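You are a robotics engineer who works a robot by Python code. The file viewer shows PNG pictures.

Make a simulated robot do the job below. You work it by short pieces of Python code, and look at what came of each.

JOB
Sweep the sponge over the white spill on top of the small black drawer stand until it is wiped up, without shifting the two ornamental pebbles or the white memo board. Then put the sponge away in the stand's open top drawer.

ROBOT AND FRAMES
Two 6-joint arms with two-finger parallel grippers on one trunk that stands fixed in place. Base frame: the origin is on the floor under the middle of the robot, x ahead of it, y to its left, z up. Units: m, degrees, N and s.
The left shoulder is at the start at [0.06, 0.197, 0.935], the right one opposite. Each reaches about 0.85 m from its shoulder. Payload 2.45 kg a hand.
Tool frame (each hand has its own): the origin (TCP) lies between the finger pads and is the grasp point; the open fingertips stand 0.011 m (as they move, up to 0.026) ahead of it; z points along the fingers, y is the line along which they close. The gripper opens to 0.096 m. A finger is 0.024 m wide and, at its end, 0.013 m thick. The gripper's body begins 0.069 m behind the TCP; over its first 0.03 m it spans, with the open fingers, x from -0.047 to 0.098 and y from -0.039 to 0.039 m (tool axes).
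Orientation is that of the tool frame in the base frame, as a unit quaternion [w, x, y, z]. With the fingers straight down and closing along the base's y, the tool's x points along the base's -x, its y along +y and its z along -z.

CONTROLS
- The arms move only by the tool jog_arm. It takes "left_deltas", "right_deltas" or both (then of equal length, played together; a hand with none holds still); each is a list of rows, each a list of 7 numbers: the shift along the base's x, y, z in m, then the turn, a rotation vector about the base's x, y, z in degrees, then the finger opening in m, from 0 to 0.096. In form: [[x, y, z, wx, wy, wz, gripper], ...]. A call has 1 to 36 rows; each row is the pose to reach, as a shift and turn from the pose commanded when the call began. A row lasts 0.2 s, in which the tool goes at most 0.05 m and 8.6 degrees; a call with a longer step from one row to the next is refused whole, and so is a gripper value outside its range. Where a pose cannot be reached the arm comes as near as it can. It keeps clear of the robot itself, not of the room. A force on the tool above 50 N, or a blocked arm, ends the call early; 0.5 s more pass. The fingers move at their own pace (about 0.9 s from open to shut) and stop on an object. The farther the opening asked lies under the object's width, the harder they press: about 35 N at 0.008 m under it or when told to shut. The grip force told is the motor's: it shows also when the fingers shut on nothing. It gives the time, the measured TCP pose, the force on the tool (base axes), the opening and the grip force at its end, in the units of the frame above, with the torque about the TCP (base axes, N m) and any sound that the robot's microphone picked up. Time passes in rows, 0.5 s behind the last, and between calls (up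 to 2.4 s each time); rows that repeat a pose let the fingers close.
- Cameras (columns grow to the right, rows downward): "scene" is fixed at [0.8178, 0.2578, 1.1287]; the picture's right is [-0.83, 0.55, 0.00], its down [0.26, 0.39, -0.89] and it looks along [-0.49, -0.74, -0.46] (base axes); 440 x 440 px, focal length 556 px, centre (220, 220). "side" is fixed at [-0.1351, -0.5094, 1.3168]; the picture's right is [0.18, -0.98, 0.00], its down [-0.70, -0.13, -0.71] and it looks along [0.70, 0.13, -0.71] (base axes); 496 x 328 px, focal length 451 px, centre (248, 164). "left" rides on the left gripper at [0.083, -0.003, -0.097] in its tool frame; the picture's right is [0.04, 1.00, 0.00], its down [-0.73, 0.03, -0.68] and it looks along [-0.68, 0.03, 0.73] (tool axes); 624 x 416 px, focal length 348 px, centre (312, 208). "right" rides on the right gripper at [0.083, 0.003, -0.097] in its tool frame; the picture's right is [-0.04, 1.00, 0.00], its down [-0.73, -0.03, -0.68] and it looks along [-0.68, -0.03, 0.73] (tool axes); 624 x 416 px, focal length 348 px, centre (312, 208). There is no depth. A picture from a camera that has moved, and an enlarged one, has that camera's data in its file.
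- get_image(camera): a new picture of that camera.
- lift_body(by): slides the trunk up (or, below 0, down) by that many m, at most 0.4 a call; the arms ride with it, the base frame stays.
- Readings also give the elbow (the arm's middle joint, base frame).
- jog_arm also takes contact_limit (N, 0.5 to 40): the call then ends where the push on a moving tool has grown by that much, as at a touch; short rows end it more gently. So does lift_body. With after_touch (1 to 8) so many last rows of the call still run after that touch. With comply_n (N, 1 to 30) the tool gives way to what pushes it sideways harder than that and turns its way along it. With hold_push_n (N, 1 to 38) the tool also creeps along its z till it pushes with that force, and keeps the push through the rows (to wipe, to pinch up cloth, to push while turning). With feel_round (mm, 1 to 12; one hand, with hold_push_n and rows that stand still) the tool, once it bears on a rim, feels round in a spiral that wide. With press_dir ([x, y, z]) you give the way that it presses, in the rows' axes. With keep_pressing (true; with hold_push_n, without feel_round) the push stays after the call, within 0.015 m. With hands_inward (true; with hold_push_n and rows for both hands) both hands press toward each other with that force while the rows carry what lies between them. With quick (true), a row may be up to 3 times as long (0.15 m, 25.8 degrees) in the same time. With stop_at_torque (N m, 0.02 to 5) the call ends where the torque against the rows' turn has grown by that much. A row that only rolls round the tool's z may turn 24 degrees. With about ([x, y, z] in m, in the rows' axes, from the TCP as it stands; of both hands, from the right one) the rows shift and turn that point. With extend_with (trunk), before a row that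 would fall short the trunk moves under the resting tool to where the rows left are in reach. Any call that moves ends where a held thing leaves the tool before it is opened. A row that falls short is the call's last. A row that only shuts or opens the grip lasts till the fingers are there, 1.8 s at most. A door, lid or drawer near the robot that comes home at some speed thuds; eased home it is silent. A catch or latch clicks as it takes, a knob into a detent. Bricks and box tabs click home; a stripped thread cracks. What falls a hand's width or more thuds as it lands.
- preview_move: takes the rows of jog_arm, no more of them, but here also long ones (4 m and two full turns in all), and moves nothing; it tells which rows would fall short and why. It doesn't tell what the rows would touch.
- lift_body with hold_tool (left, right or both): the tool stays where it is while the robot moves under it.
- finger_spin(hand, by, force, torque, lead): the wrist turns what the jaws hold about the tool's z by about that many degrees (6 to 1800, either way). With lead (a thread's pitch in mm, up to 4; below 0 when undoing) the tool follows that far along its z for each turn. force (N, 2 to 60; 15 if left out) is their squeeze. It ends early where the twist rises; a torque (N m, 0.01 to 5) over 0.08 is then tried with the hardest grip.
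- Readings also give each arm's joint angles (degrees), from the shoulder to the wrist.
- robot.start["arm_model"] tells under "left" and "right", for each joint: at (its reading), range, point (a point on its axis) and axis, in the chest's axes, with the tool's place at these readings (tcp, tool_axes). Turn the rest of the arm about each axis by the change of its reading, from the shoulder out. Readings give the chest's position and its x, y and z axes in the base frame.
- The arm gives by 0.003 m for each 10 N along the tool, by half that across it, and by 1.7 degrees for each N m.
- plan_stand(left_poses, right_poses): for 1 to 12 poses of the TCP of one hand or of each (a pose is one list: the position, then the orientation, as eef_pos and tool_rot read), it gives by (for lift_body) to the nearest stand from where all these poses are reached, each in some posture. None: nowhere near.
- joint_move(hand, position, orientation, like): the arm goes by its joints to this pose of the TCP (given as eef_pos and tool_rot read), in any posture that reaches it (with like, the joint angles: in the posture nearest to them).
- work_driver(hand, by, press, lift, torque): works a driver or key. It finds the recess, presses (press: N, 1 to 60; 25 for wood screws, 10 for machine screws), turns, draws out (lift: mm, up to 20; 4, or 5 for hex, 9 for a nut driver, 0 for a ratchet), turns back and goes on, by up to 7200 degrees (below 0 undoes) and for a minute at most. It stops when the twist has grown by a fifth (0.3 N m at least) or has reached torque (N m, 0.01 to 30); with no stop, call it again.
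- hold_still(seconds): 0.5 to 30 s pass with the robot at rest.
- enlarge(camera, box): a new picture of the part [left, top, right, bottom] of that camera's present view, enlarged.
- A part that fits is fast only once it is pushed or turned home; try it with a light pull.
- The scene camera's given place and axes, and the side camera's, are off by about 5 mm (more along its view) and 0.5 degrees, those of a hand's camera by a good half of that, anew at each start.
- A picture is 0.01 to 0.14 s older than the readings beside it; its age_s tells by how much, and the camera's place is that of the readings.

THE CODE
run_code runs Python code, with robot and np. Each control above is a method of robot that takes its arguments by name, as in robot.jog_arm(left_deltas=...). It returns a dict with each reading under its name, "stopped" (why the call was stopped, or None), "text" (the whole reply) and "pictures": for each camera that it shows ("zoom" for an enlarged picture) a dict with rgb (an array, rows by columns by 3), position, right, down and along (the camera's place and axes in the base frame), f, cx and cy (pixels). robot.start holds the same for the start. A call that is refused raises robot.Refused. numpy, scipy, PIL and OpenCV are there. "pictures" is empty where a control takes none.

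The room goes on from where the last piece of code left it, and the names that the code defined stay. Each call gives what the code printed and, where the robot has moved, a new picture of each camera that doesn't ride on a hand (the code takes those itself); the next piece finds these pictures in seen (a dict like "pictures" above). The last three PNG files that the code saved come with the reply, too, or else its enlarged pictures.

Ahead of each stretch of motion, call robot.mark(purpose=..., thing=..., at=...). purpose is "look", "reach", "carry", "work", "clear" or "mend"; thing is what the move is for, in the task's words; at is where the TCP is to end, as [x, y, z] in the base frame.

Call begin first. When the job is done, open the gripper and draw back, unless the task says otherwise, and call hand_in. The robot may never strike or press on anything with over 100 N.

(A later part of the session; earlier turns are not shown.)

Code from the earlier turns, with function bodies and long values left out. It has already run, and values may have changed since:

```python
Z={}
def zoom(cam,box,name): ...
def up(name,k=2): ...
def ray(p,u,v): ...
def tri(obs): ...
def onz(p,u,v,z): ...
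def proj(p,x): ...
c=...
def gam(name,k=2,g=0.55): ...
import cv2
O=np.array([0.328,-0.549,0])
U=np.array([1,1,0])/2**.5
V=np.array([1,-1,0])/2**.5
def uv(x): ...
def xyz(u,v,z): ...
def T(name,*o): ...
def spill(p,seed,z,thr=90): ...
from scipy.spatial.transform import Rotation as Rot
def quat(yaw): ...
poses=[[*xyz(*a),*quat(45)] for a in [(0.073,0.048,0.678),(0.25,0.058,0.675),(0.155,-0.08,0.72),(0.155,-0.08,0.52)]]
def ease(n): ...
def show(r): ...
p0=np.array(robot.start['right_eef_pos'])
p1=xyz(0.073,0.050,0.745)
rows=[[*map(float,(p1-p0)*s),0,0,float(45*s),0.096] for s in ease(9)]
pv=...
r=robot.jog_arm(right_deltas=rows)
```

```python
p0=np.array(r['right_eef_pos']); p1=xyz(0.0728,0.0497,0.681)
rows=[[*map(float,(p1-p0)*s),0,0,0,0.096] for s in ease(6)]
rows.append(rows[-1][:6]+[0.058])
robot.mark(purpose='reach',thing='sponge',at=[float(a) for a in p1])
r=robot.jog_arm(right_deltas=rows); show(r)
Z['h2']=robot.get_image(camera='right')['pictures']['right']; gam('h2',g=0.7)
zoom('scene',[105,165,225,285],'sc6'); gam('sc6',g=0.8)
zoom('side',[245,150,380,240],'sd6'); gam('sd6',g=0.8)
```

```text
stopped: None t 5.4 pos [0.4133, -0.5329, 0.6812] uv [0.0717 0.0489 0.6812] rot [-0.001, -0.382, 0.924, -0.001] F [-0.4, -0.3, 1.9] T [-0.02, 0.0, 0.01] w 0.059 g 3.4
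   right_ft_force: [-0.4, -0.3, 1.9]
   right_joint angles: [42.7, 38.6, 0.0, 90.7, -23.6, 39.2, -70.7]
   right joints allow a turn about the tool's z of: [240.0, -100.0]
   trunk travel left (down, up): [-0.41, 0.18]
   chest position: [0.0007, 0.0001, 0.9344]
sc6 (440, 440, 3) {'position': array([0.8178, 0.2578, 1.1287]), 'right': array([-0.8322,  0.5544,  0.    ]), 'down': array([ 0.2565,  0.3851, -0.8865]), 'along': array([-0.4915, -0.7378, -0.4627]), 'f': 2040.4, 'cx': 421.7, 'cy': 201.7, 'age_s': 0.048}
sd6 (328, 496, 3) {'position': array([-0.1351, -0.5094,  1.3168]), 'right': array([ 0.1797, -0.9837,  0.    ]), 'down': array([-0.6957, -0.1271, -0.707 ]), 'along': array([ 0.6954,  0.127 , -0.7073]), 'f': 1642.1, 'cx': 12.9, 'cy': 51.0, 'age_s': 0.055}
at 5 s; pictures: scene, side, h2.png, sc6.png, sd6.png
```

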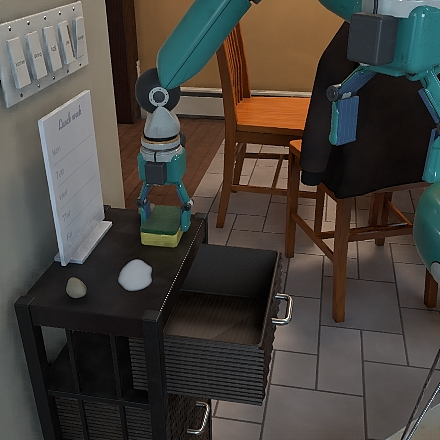

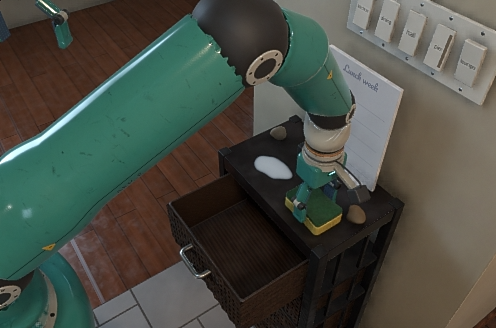

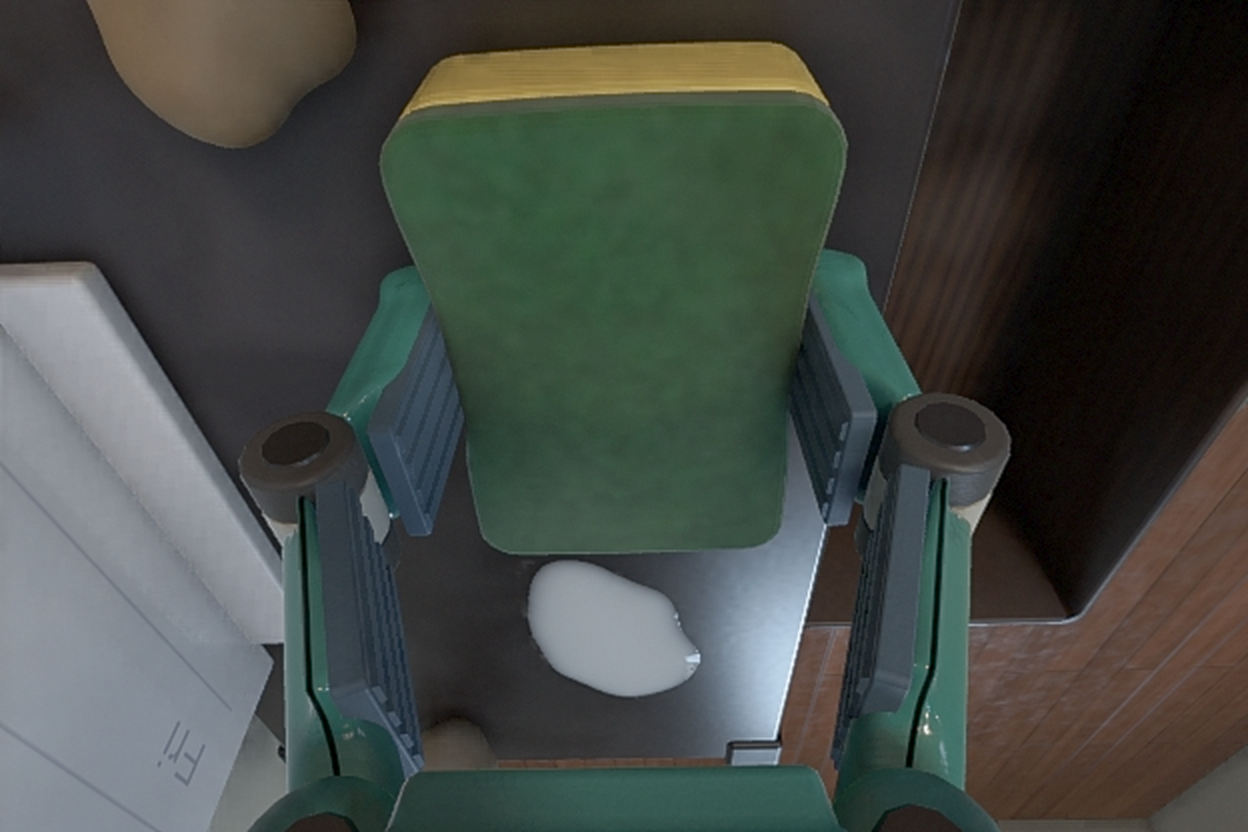

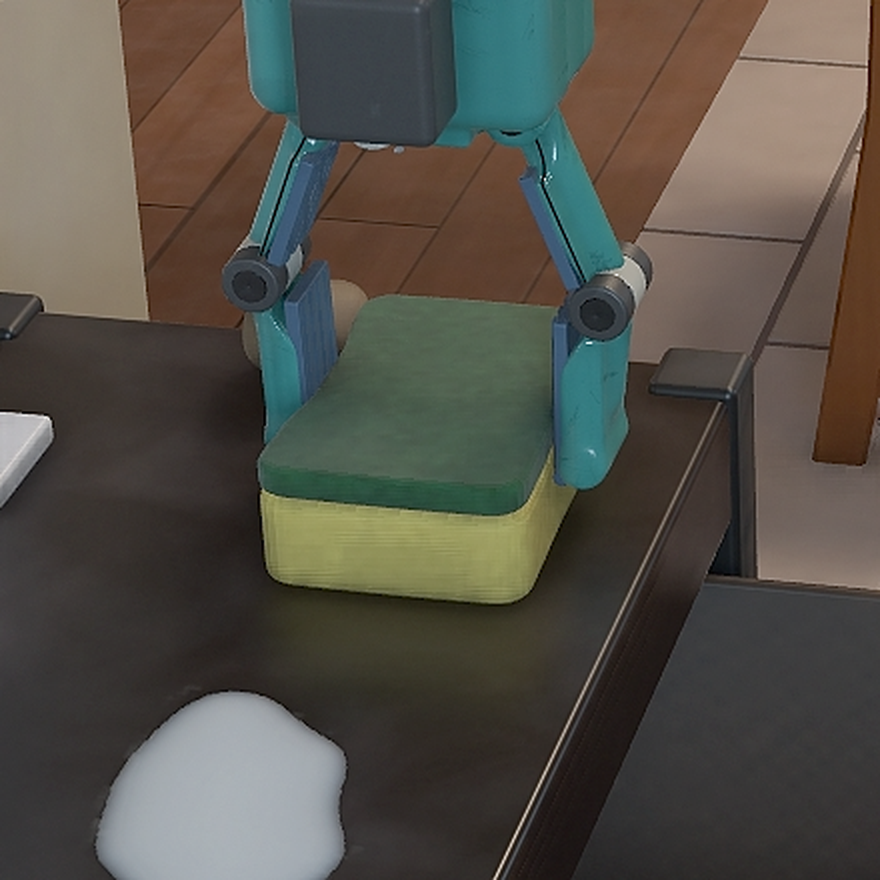

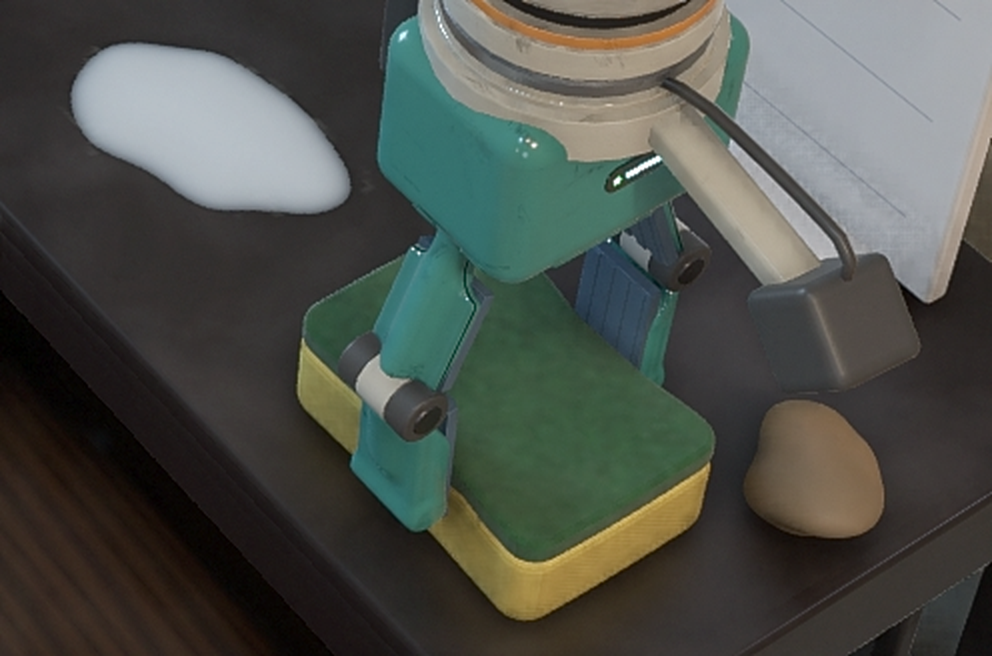

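```python
robot.mark(purpose='reach',thing='sponge',at=[float(a) for a in r['right_eef_pos']])
r=robot.jog_arm(right_deltas=[[0,0,0,0,0,0,0.046]]); show(r)
zoom('scene',[105,165,225,285],'sc6'); gam('sc6',g=0.8)
zoom('side',[245,150,380,240],'sd6'); gam('sd6',g=0.8)
```

```text
stopped: None t 6.4 pos [0.4128, -0.5312, 0.6828] uv [0.0725 0.0474 0.6828] rot [-0.001, -0.382, 0.924, -0.001] F [-0.1, -0.6, 3.6] T [-0.04, 0.01, 0.0] w 0.0473 g 6.5
   right_ft_force: [-0.1, -0.6, 3.6]
   right_mean force: [-0.44, 0.23, 2.99]
   right_joint angles: [42.6, 38.5, 0.0, 90.8, -23.7, 39.3, -70.5]
   right joints allow a turn about the tool's z of: [240.0, -100.0]
   trunk travel left (down, up): [-0.41, 0.18]
   chest position: [0.0006, 0.0002, 0.9344]
sc6 (440, 440, 3) {'position': array([0.8178, 0.2578, 1.1287]), 'right': array([-0.8322,  0.5544,  0.    ]), 'down': array([ 0.2565,  0.3851, -0.8865]), 'along': array([-0.4915, -0.7378, -0.4627]), 'f': 2040.4, 'cx': 421.7, 'cy': 201.7, 'age_s': 0.068}
sd6 (328, 496, 3) {'position': array([-0.1351, -0.5094,  1.3168]), 'right': array([ 0.1797, -0.9837,  0.    ]), 'down': array([-0.6957, -0.1271, -0.707 ]), 'along': array([ 0.6954,  0.127 , -0.7073]), 'f': 1642.1, 'cx': 12.9, 'cy': 51.0, 'age_s': 0.075}
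at 6 s; pictures: scene, side, sc6.png, sd6.png
```

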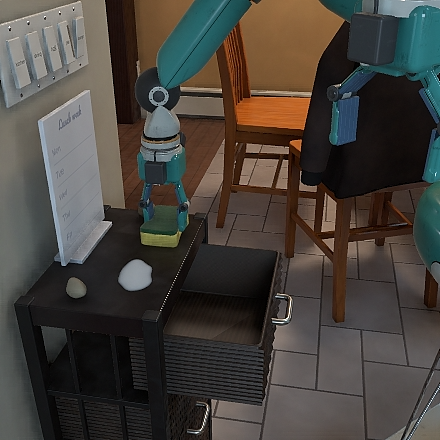

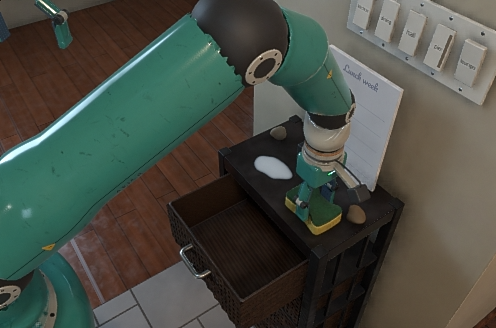

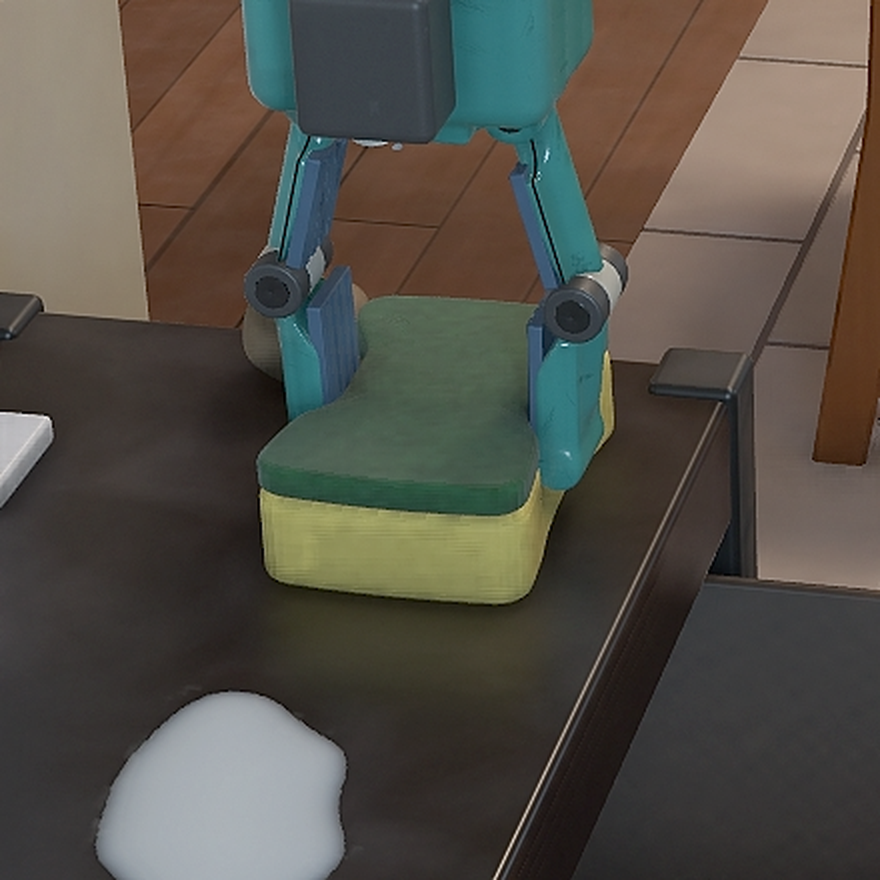

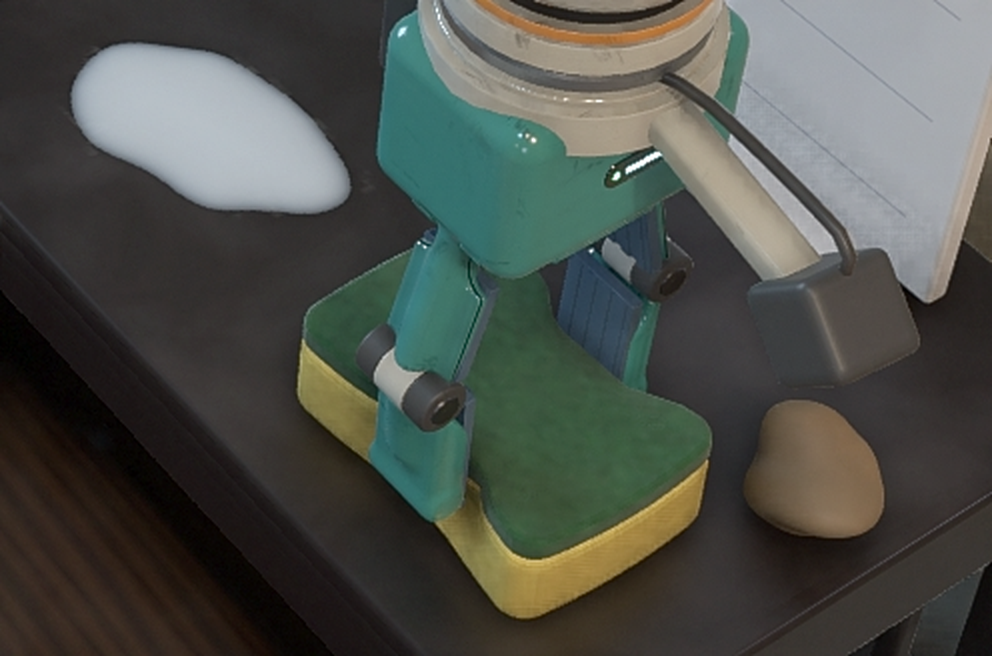

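```python
def path_rows(cur,segs,w):
    # cur, targets in (u,v,z); segs: (target,n)
    rows=[];a=np.array(cur,float)
    for t,n in segs:
        t=np.array(t,float)
        for s in ease(n):
            q=a+(t-a)*s; q[1]=a[1]+(t[1]-a[1])*min(1,s*3)
            rows.append([*map(float,xyz(*q)-xyz(*cur)),0,0,0,w])
        a=t
    return rows
cur=(0.0725,0.049,0)
rows=path_rows(cur,[((0.245,0.059,0),16),((0.115,0.054,0),13)],0.046)
robot.mark(purpose='work',thing='white spill',at=[float(a) for a in xyz(0.115,0.054,0.681)])
r=robot.jog_arm(right_deltas=rows,hold_push_n=4); show(r)
Z['h3']=robot.get_image(camera='right')['pictures']['right']; gam('h3',g=0.7)
zoom('scene',[60,185,200,325],'sc6'); gam('sc6',g=0.8)
zoom('side',[220,120,385,230],'sd6'); gam('sd6',g=0.8)
```

```text
stopped: None t 12.6 pos [0.4473, -0.5053, 0.6821] uv [0.1153 0.0535 0.6821] rot [0.0, -0.382, 0.924, 0.0] F [1.7, 0.8, 3.7] T [-0.01, -0.06, -0.04] w 0.0473 g 6.5
   right_ft_force: [1.7, 0.8, 3.7]
   right_joint angles: [37.8, 40.9, 0.0, 88.3, -24.4, 40.8, -65.5]
   right joints allow a turn about the tool's z of: [230.0, -100.0]
   trunk travel left (down, up): [-0.41, 0.18]
   chest position: [0.0007, 0.0003, 0.9344]
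sc6 (440, 440, 3) {'position': array([0.8178, 0.2578, 1.1287]), 'right': array([-0.8322,  0.5544,  0.    ]), 'down': array([ 0.2565,  0.3851, -0.8865]), 'along': array([-0.4915, -0.7378, -0.4627]), 'f': 1748.9, 'cx': 502.9, 'cy': 110.0, 'age_s': 0.076}
sd6 (328, 496, 3) {'position': array([-0.1351, -0.5094,  1.3168]), 'right': array([ 0.1797, -0.9837,  0.    ]), 'down': array([-0.6957, -0.1271, -0.707 ]), 'along': array([ 0.6954,  0.127 , -0.7073]), 'f': 1343.6, 'cx': 85.5, 'cy': 131.2, 'age_s': 0.083}
at 13 s; pictures: scene, side, h3.png, sc6.png, sd6.png
```

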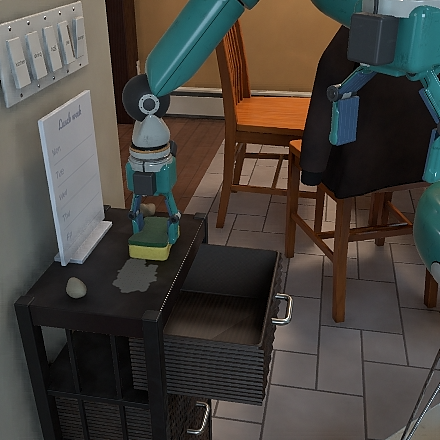

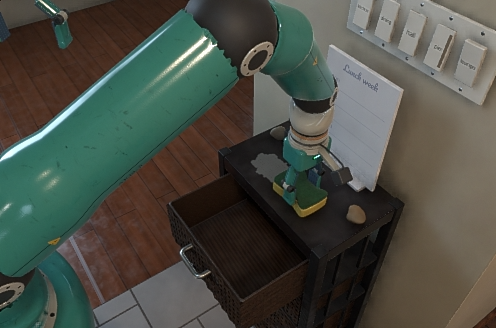

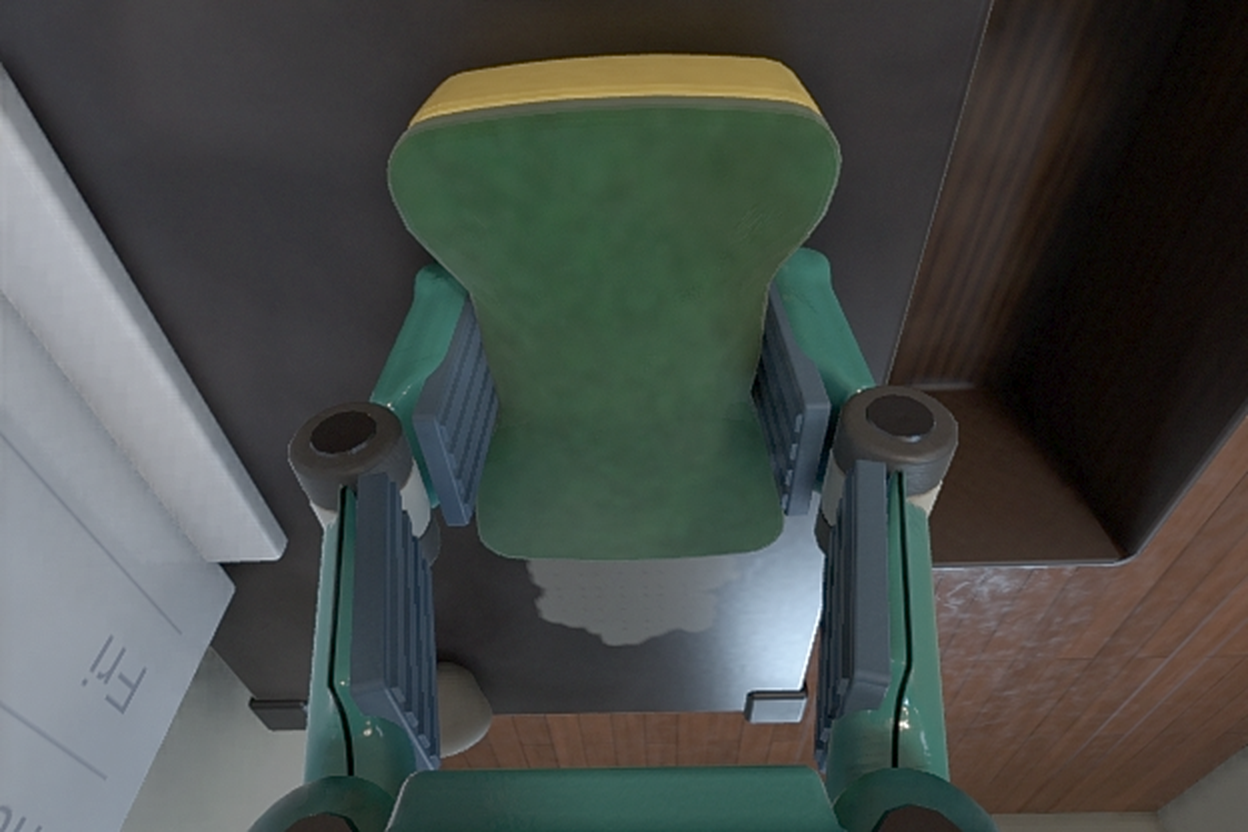

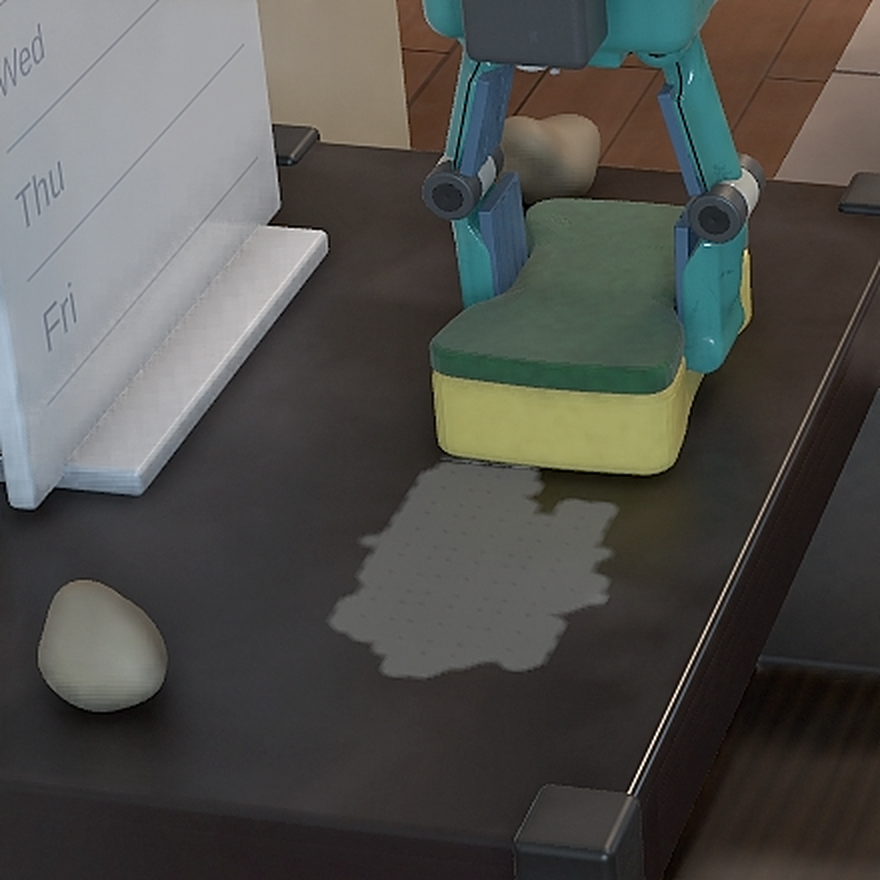

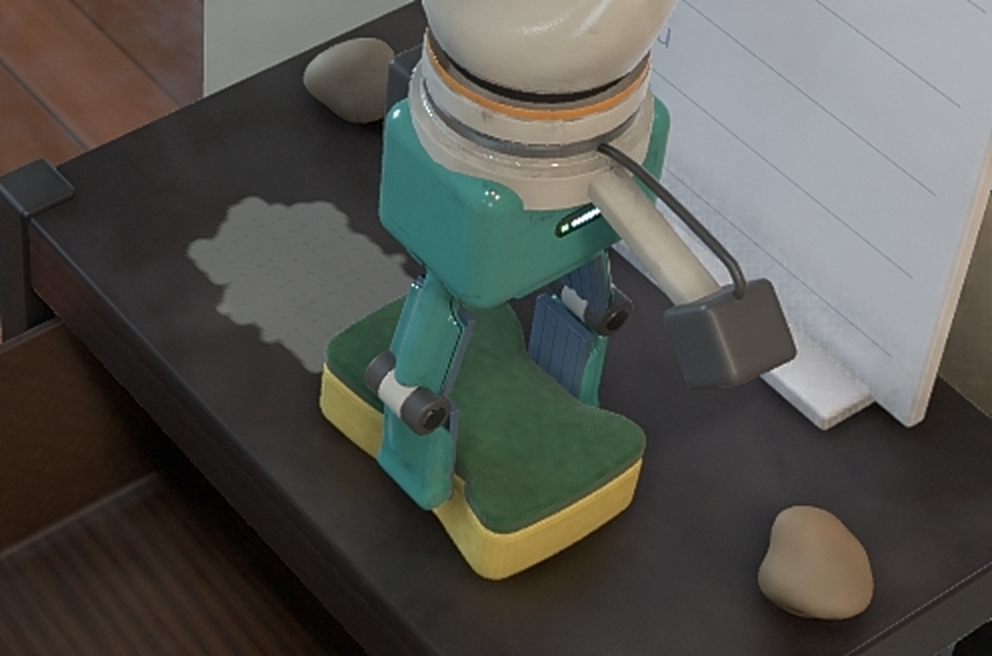

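```python
print('scene',[uv(onz(Z['sc6'],a/2,b/2,0.6435))[:2]+[0,0.0065] for a,b in [(440,463),(360,541),(328,622),(400,679),(535,670),(608,598),(617,505)]])
print('side',[uv(onz(Z['sd6'],a/2,b/2,0.645))[:2]-[0,0.0045] for a,b in [(188,250),(245,198),(330,205),(403,256),(218,305),(320,372)]])
print('hand',[uv(onz(Z['h3'],a/2,b/2,0.649))[:2] for a,b in [(526,562),(538,612),(635,645),(712,622),(738,572)]])
print('pebble edge',uv(onz(Z['h3'],493/2,712/2,0.660)),uv(onz(Z['h1'],518/2,622/2,0.660)))
```

```text
scene [array([0.171 , 0.0845]), array([0.2111, 0.0917]), array([0.2473, 0.0863]), array([0.2668, 0.0606]), array([0.2569, 0.03  ]), array([0.2237, 0.022 ]), array([0.1817, 0.0324])]
side [array([0.2546, 0.0303]), array([0.2648, 0.0626]), array([0.2443, 0.0857]), array([0.2088, 0.0912]), array([0.2263, 0.0233]), array([0.1808, 0.0335])]
hand [array([0.2149, 0.0886]), array([0.2442, 0.0885]), array([0.2679, 0.0558]), array([0.2532, 0.0283]), array([0.2233, 0.0212])]
pebble edge [0.2963 0.1116 0.66  ] [0.2978 0.1115 0.66  ]
at 13 s; pictures: none, as the robot has not moved
```

```python
cur=(0.115,0.054,0)
rows=path_rows(cur,[((0.248,0.065,0),15),((0.105,0.047,0),15)],0.046)
robot.mark(purpose='work',thing='white spill',at=[float(a) for a in xyz(0.105,0.047,0.681)])
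r=robot.jog_arm(right_deltas=rows,hold_push_n=5); show(r)
Z['h3']=robot.get_image(camera='right')['pictures']['right']; gam('h3',g=0.7)
zoom('scene',[60,185,200,325],'sc6'); gam('sc6',g=0.8)
zoom('side',[220,120,385,230],'sd6'); gam('sd6',g=0.8)
```

```text
stopped: None t 19.1 pos [0.4354, -0.5062, 0.6793] uv [0.1062 0.0457 0.6793] rot [0.001, -0.382, 0.924, 0.0] F [1.7, 2.7, 6.2] T [0.01, -0.06, 0.05] w 0.0473 g 6.2
   right_ft_force: [1.7, 2.7, 6.2]
   right_joint angles: [38.8, 39.9, 0.0, 90.6, -24.8, 39.2, -65.8]
   right joints allow a turn about the tool's z of: [230.0, -100.0]
   trunk travel left (down, up): [-0.41, 0.18]
   chest position: [0.0007, 0.0004, 0.9344]
sc6 (440, 440, 3) {'position': array([0.8178, 0.2578, 1.1287]), 'right': array([-0.8322,  0.5544,  0.    ]), 'down': array([ 0.2565,  0.3851, -0.8865]), 'along': array([-0.4915, -0.7378, -0.4627]), 'f': 1748.9, 'cx': 502.9, 'cy': 110.0, 'age_s': 0.068}
sd6 (328, 496, 3) {'position': array([-0.1351, -0.5094,  1.3168]), 'right': array([ 0.1797, -0.9837,  0.    ]), 'down': array([-0.6957, -0.1271, -0.707 ]), 'along': array([ 0.6954,  0.127 , -0.7073]), 'f': 1343.6, 'cx': 85.5, 'cy': 131.2, 'age_s': 0.075}
at 19 s; pictures: scene, side, h3.png, sc6.png, sd6.png
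```

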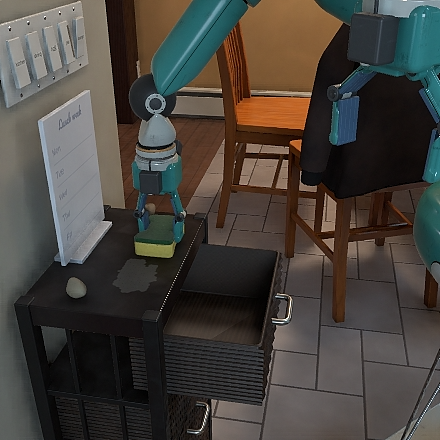

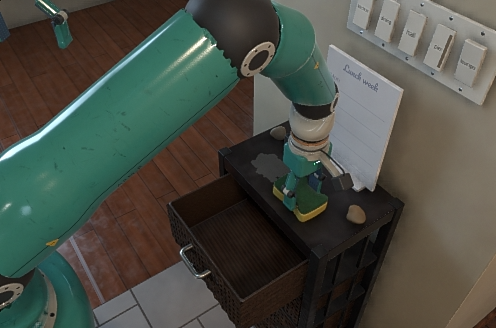

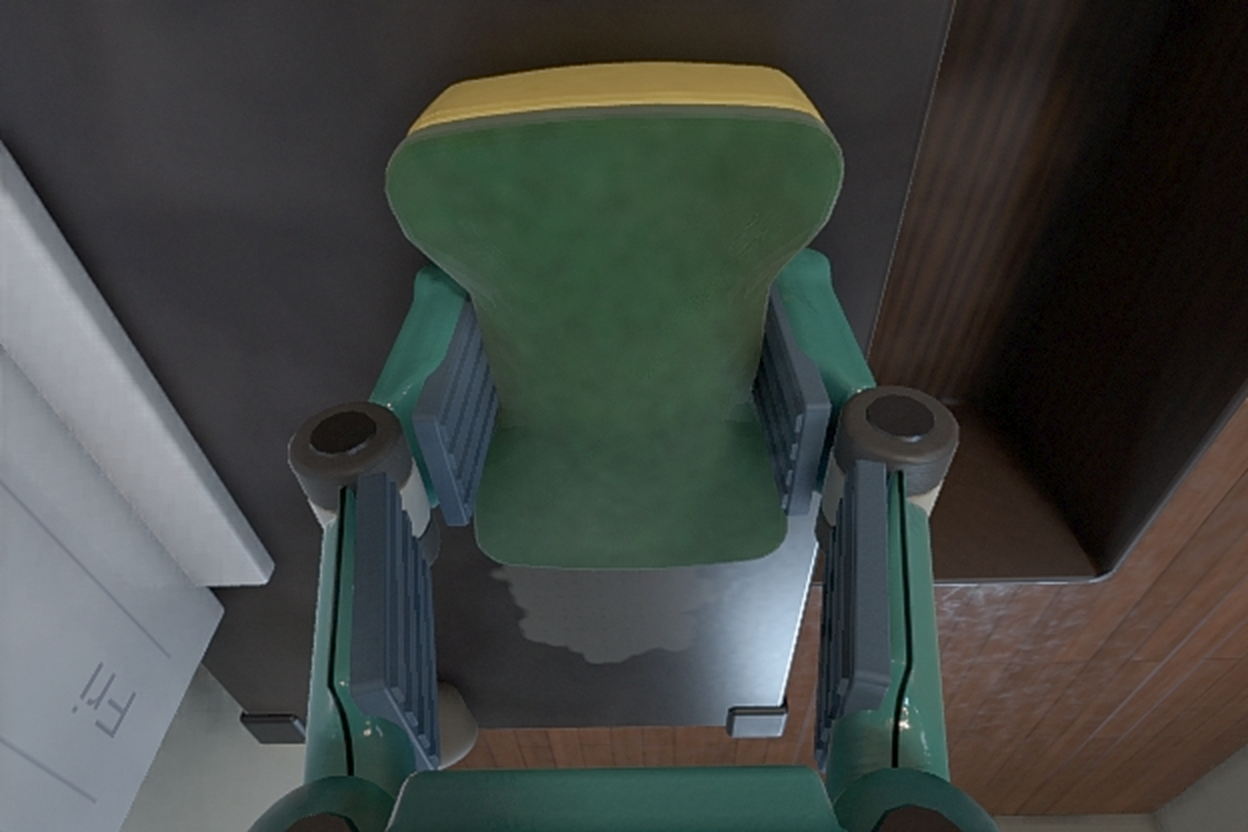

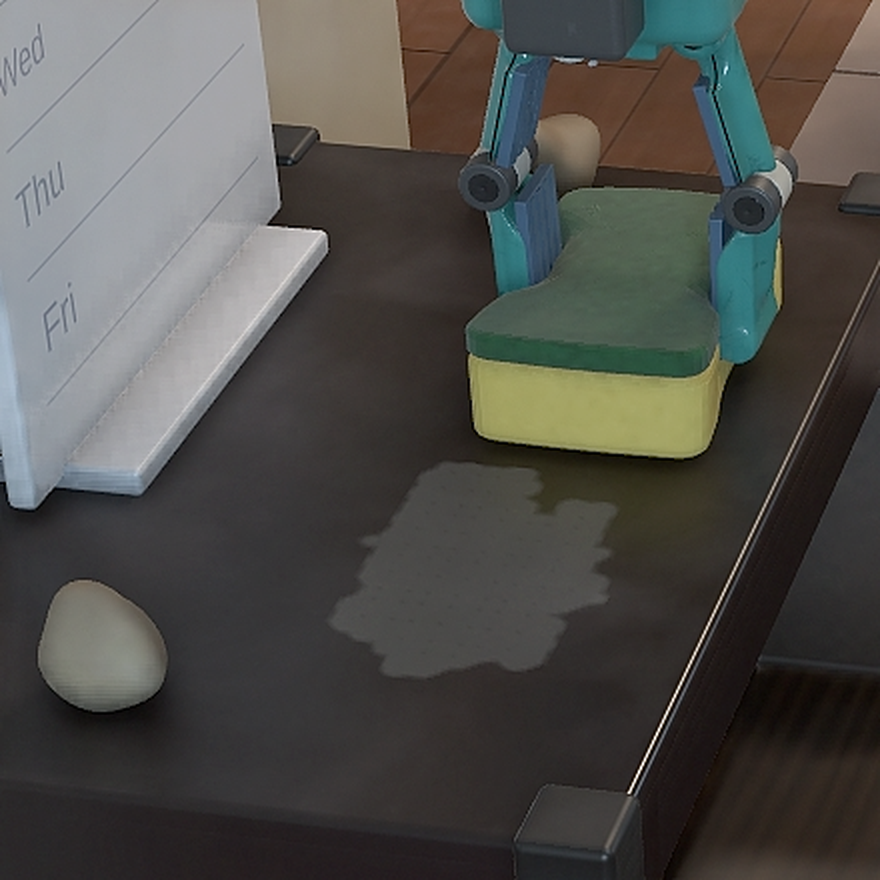

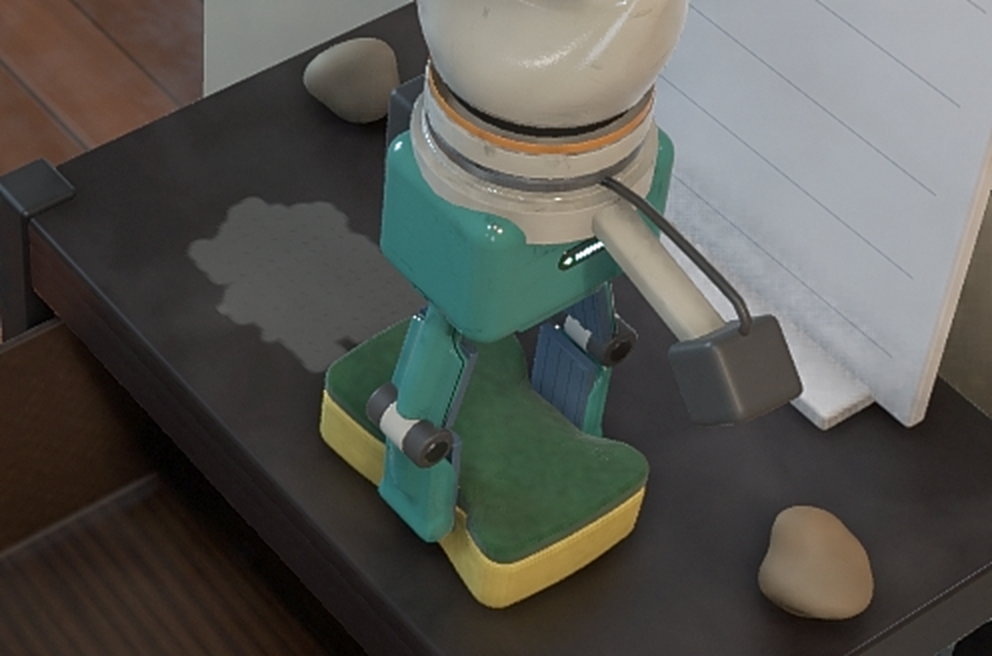

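```python
def contrast(p):
    a=p['rgb'].astype(float).mean(2)
    f=lambda x,y:a[y//2-3:y//2+4,x//2-3:x//2+4].mean().round(1)
    return [f(*q) for q in [(480,570),(360,615),(590,585),(420,655),(470,485),(590,520)]],[f(*q) for q in [(300,570),(640,600),(450,720)]]
print(contrast(Z['sc6']))
cur=(0.105,0.047,0)
rows=path_rows(cur,[((0.248,0.065,0),15),((0.105,0.047,0),15)],0.046)
robot.mark(purpose='work',thing='white spill',at=[float(a) for a in xyz(0.105,0.047,0.68)])
r=robot.jog_arm(right_deltas=rows,hold_push_n=5); show(r)
zoom('scene',[60,185,200,325],'sc6'); gam('sc6',g=0.8)
zoom('side',[220,120,385,230],'sd6'); gam('sd6',g=0.8)
print(contrast(Z['sc6']))
```

```text
([np.float64(54.8), np.float64(57.7), np.float64(58.7), np.float64(54.6), np.float64(50.1), np.float64(57.1)], [np.float64(37.1), np.float64(35.4), np.float64(32.2)])
stopped: None t 25.6 pos [0.4357, -0.5061, 0.6793] uv [0.1065 0.0458 0.6793] rot [0.001, -0.382, 0.924, 0.0] F [2.2, 2.2, 5.7] T [0.04, -0.02, -0.01] w 0.0473 g 6.4
   right_ft_force: [2.2, 2.2, 5.7]
   right_joint angles: [38.8, 39.9, 0.0, 90.6, -24.8, 39.3, -65.8]
   right joints allow a turn about the tool's z of: [230.0, -100.0]
   trunk travel left (down, up): [-0.41, 0.18]
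   chest position: [0.0007, 0.0005, 0.9344]
sc6 (440, 440, 3) {'position': array([0.8178, 0.2578, 1.1287]), 'right': array([-0.8322,  0.5544,  0.    ]), 'down': array([ 0.2565,  0.3851, -0.8865]), 'along': array([-0.4915, -0.7378, -0.4627]), 'f': 1748.9, 'cx': 502.9, 'cy': 110.0, 'age_s': 0.061}
sd6 (328, 496, 3) {'position': array([-0.1351, -0.5094,  1.3168]), 'right': array([ 0.1797, -0.9837,  0.    ]), 'down': array([-0.6957, -0.1271, -0.707 ]), 'along': array([ 0.6954,  0.127 , -0.7073]), 'f': 1343.6, 'cx': 85.5, 'cy': 131.2, 'age_s': 0.067}
([np.float64(43.4), np.float64(46.1), np.float64(48.1), np.float64(41.7), np.float64(36.7), np.float64(44.6)], [np.float64(37.1), np.float64(35.4), np.float64(32.4)])
at 26 s; pictures: scene, side, sc6.png, sd6.png
```

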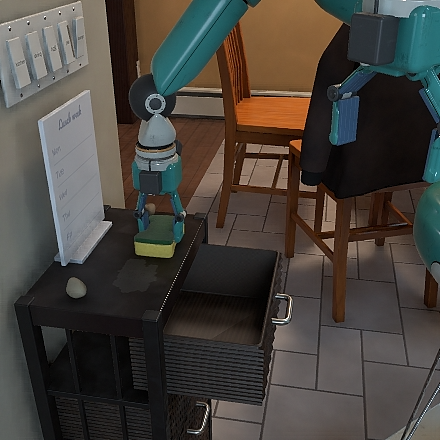

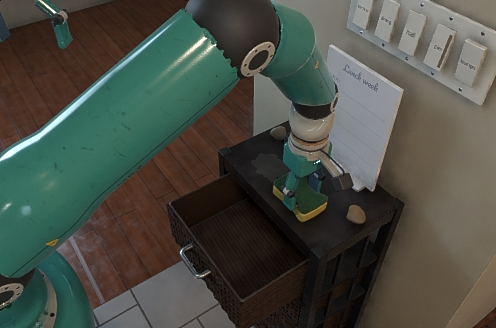

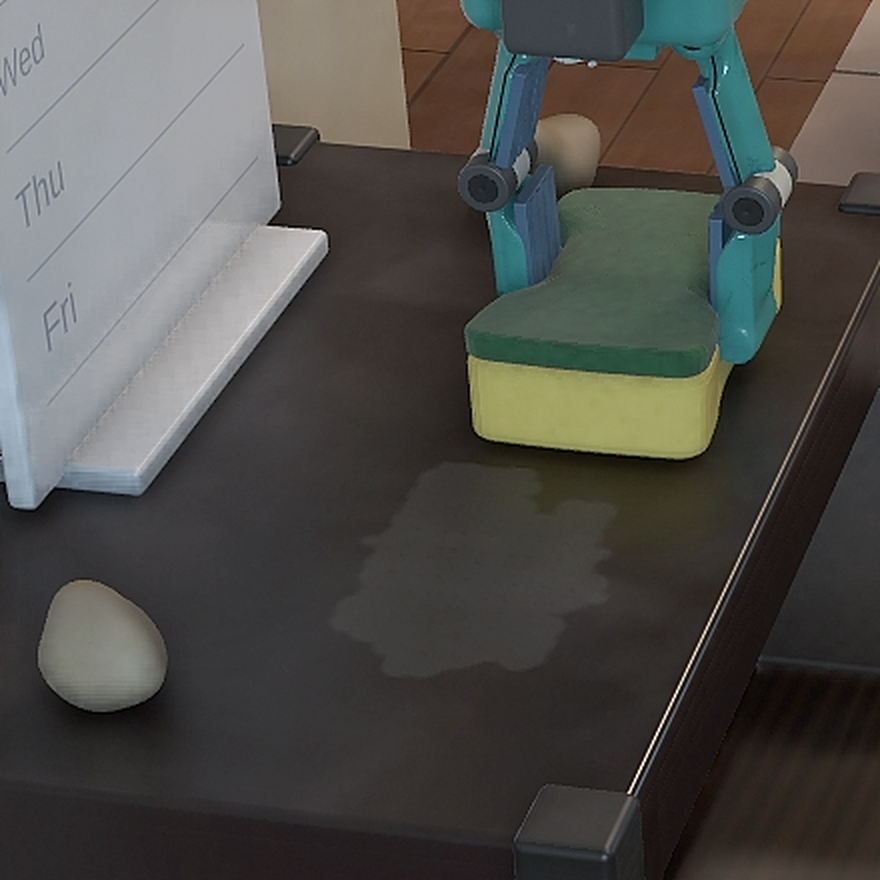

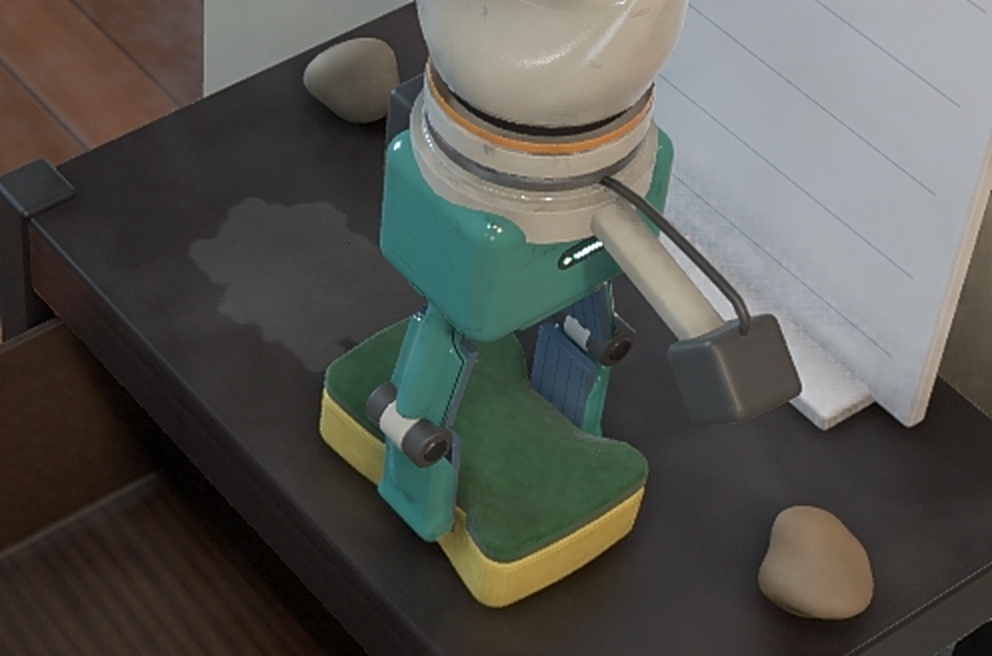

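```python
r=robot.hold_still(seconds=1.5); show(r)
zoom('scene',[60,185,200,325],'sc6'); gam('sc6',g=0.8)
print(contrast(Z['sc6']))
Z['h4']=robot.get_image(camera='right')['pictures']['right']; gam('h4',g=0.6)
```

```text
stopped: None t 27.1 pos [0.4355, -0.5062, 0.6794] uv [0.1063 0.0457 0.6794] rot [0.001, -0.382, 0.924, -0.001] F [1.7, 2.8, 5.9] T [0.02, -0.05, 0.02] w 0.0473 g 7.0
   right_ft_force: [1.7, 2.8, 5.9]
   right_mean force: [2.3, 2.48, 5.1]
   right_joint angles: [38.8, 39.9, 0.0, 90.6, -24.8, 39.2, -65.8]
   trunk travel left (down, up): [-0.41, 0.18]
   chest position: [0.0006, 0.0004, 0.9344]
sc6 (440, 440, 3) {'position': array([0.8178, 0.2578, 1.1287]), 'right': array([-0.8322,  0.5544,  0.    ]), 'down': array([ 0.2565,  0.3851, -0.8865]), 'along': array([-0.4915, -0.7378, -0.4627]), 'f': 1748.9, 'cx': 502.9, 'cy': 110.0, 'age_s': 0.1}
([np.float64(40.3), np.float64(44.4), np.float64(45.5), np.float64(40.3), np.float64(35.2), np.float64(43.5)], [np.float64(37.1), np.float64(35.5), np.float64(31.9)])
at 27 s; pictures: scene, side, sc6.png, h4.png
```

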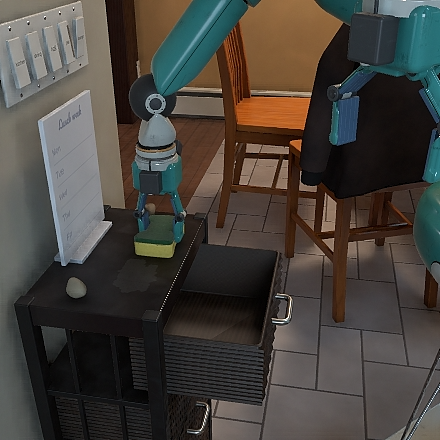

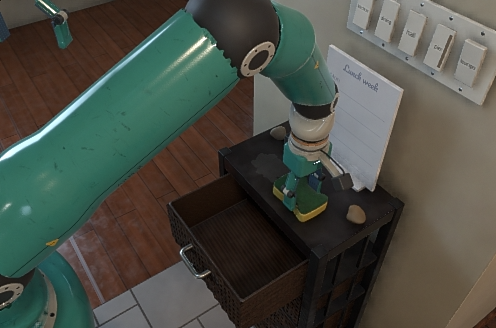

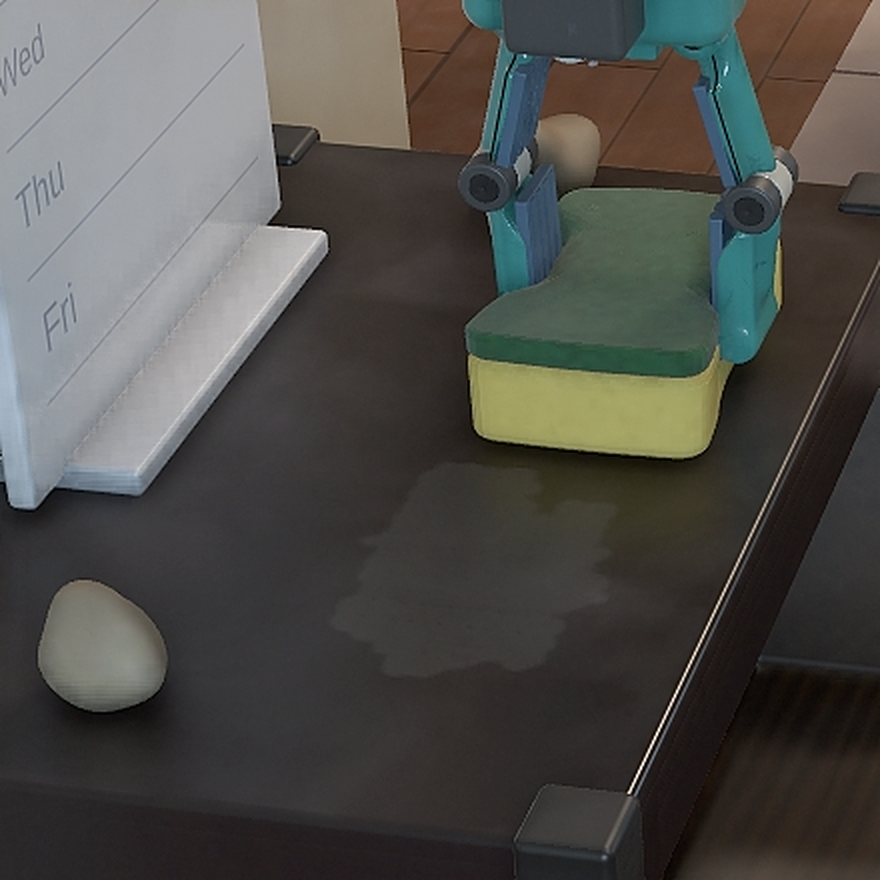

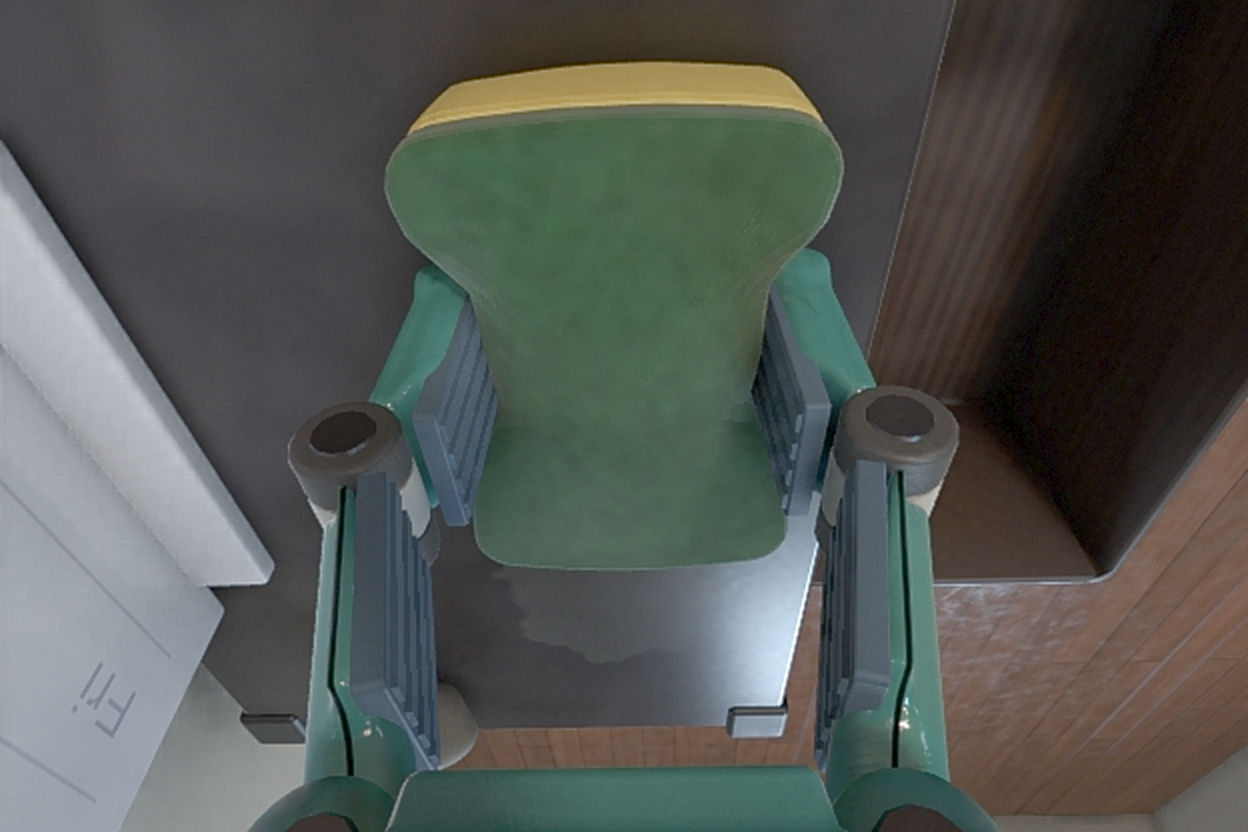

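```python
T('drawer frontL',('h2',1074,620),('h4',1103,579),('r0',1070,130))
def bez(pts,n):
    pts=np.array(pts,float);out=[]
    for s in ease(n):
        q=pts.copy()
        while len(q)>1: q=q[:-1]*(1-s)+q[1:]*s
        out.append(q[0])
    return out
cur=(0.105,0.047,0.678)
tgt=(0.168,-0.079,0.685)
pts=bez([cur,(0.105,0.047,0.725),(0.168,-0.079,0.735),tgt],11)
rows=[[*map(float,xyz(*q)-xyz(*cur)),0,0,0,0.046] for q in pts]
print(robot.preview_move(right_deltas=rows+[[*map(float,xyz(0.168,-0.079,0.51)-xyz(*cur)),0,0,0,0.046]])['text'])
robot.mark(purpose='carry',thing='sponge',at=[float(a) for a in xyz(0.168,-0.079,0.523)])
r=robot.jog_arm(right_deltas=rows); show(r)
Z['h5']=robot.get_image(camera='right')['pictures']['right']; gam('h5',g=0.55)
zoom('scene',[60,170,310,420],'sc7'); gam('sc7',g=0.7)
zoom('side',[130,130,400,310],'sd7'); gam('sd7',g=0.7)
```

```text
drawer frontL [ 0.2871 -0.1532  0.6043] [0.0007, 0.0015, 0.0009]
every row is in reach
stopped: None t 29.6 pos [0.3908, -0.374, 0.6854] uv [ 0.1681 -0.0793  0.6854] rot [-0.001, -0.382, 0.924, 0.0] F [1.1, 0.4, -0.2] T [-0.01, -0.01, 0.0] w 0.0467 g 5.6
   right_ft_force: [1.1, 0.4, -0.2]
   right_joint angles: [28.0, 31.4, 0.0, 119.5, -43.7, 26.1, -33.7]
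   right joints allow a turn about the tool's z of: [200.0, -140.0]
   trunk travel left (down, up): [-0.41, 0.18]
   chest position: [0.0007, 0.0, 0.9344]
sc7 (440, 440, 3) {'position': array([0.8178, 0.2578, 1.1287]), 'right': array([-0.8322,  0.5544,  0.    ]), 'down': array([ 0.2565,  0.3851, -0.8865]), 'along': array([-0.4915, -0.7378, -0.4627]), 'f': 979.4, 'cx': 281.6, 'cy': 88.0, 'age_s': 0.076}
sd7 (328, 496, 3) {'position': array([-0.1351, -0.5094,  1.3168]), 'right': array([ 0.1797, -0.9837,  0.    ]), 'down': array([-0.6957, -0.1271, -0.707 ]), 'along': array([ 0.6954,  0.127 , -0.7073]), 'f': 821.1, 'cx': 217.0, 'cy': 62.0, 'age_s': 0.083}
at 30 s; pictures: scene, side, h5.png, sc7.png, sd7.png
```

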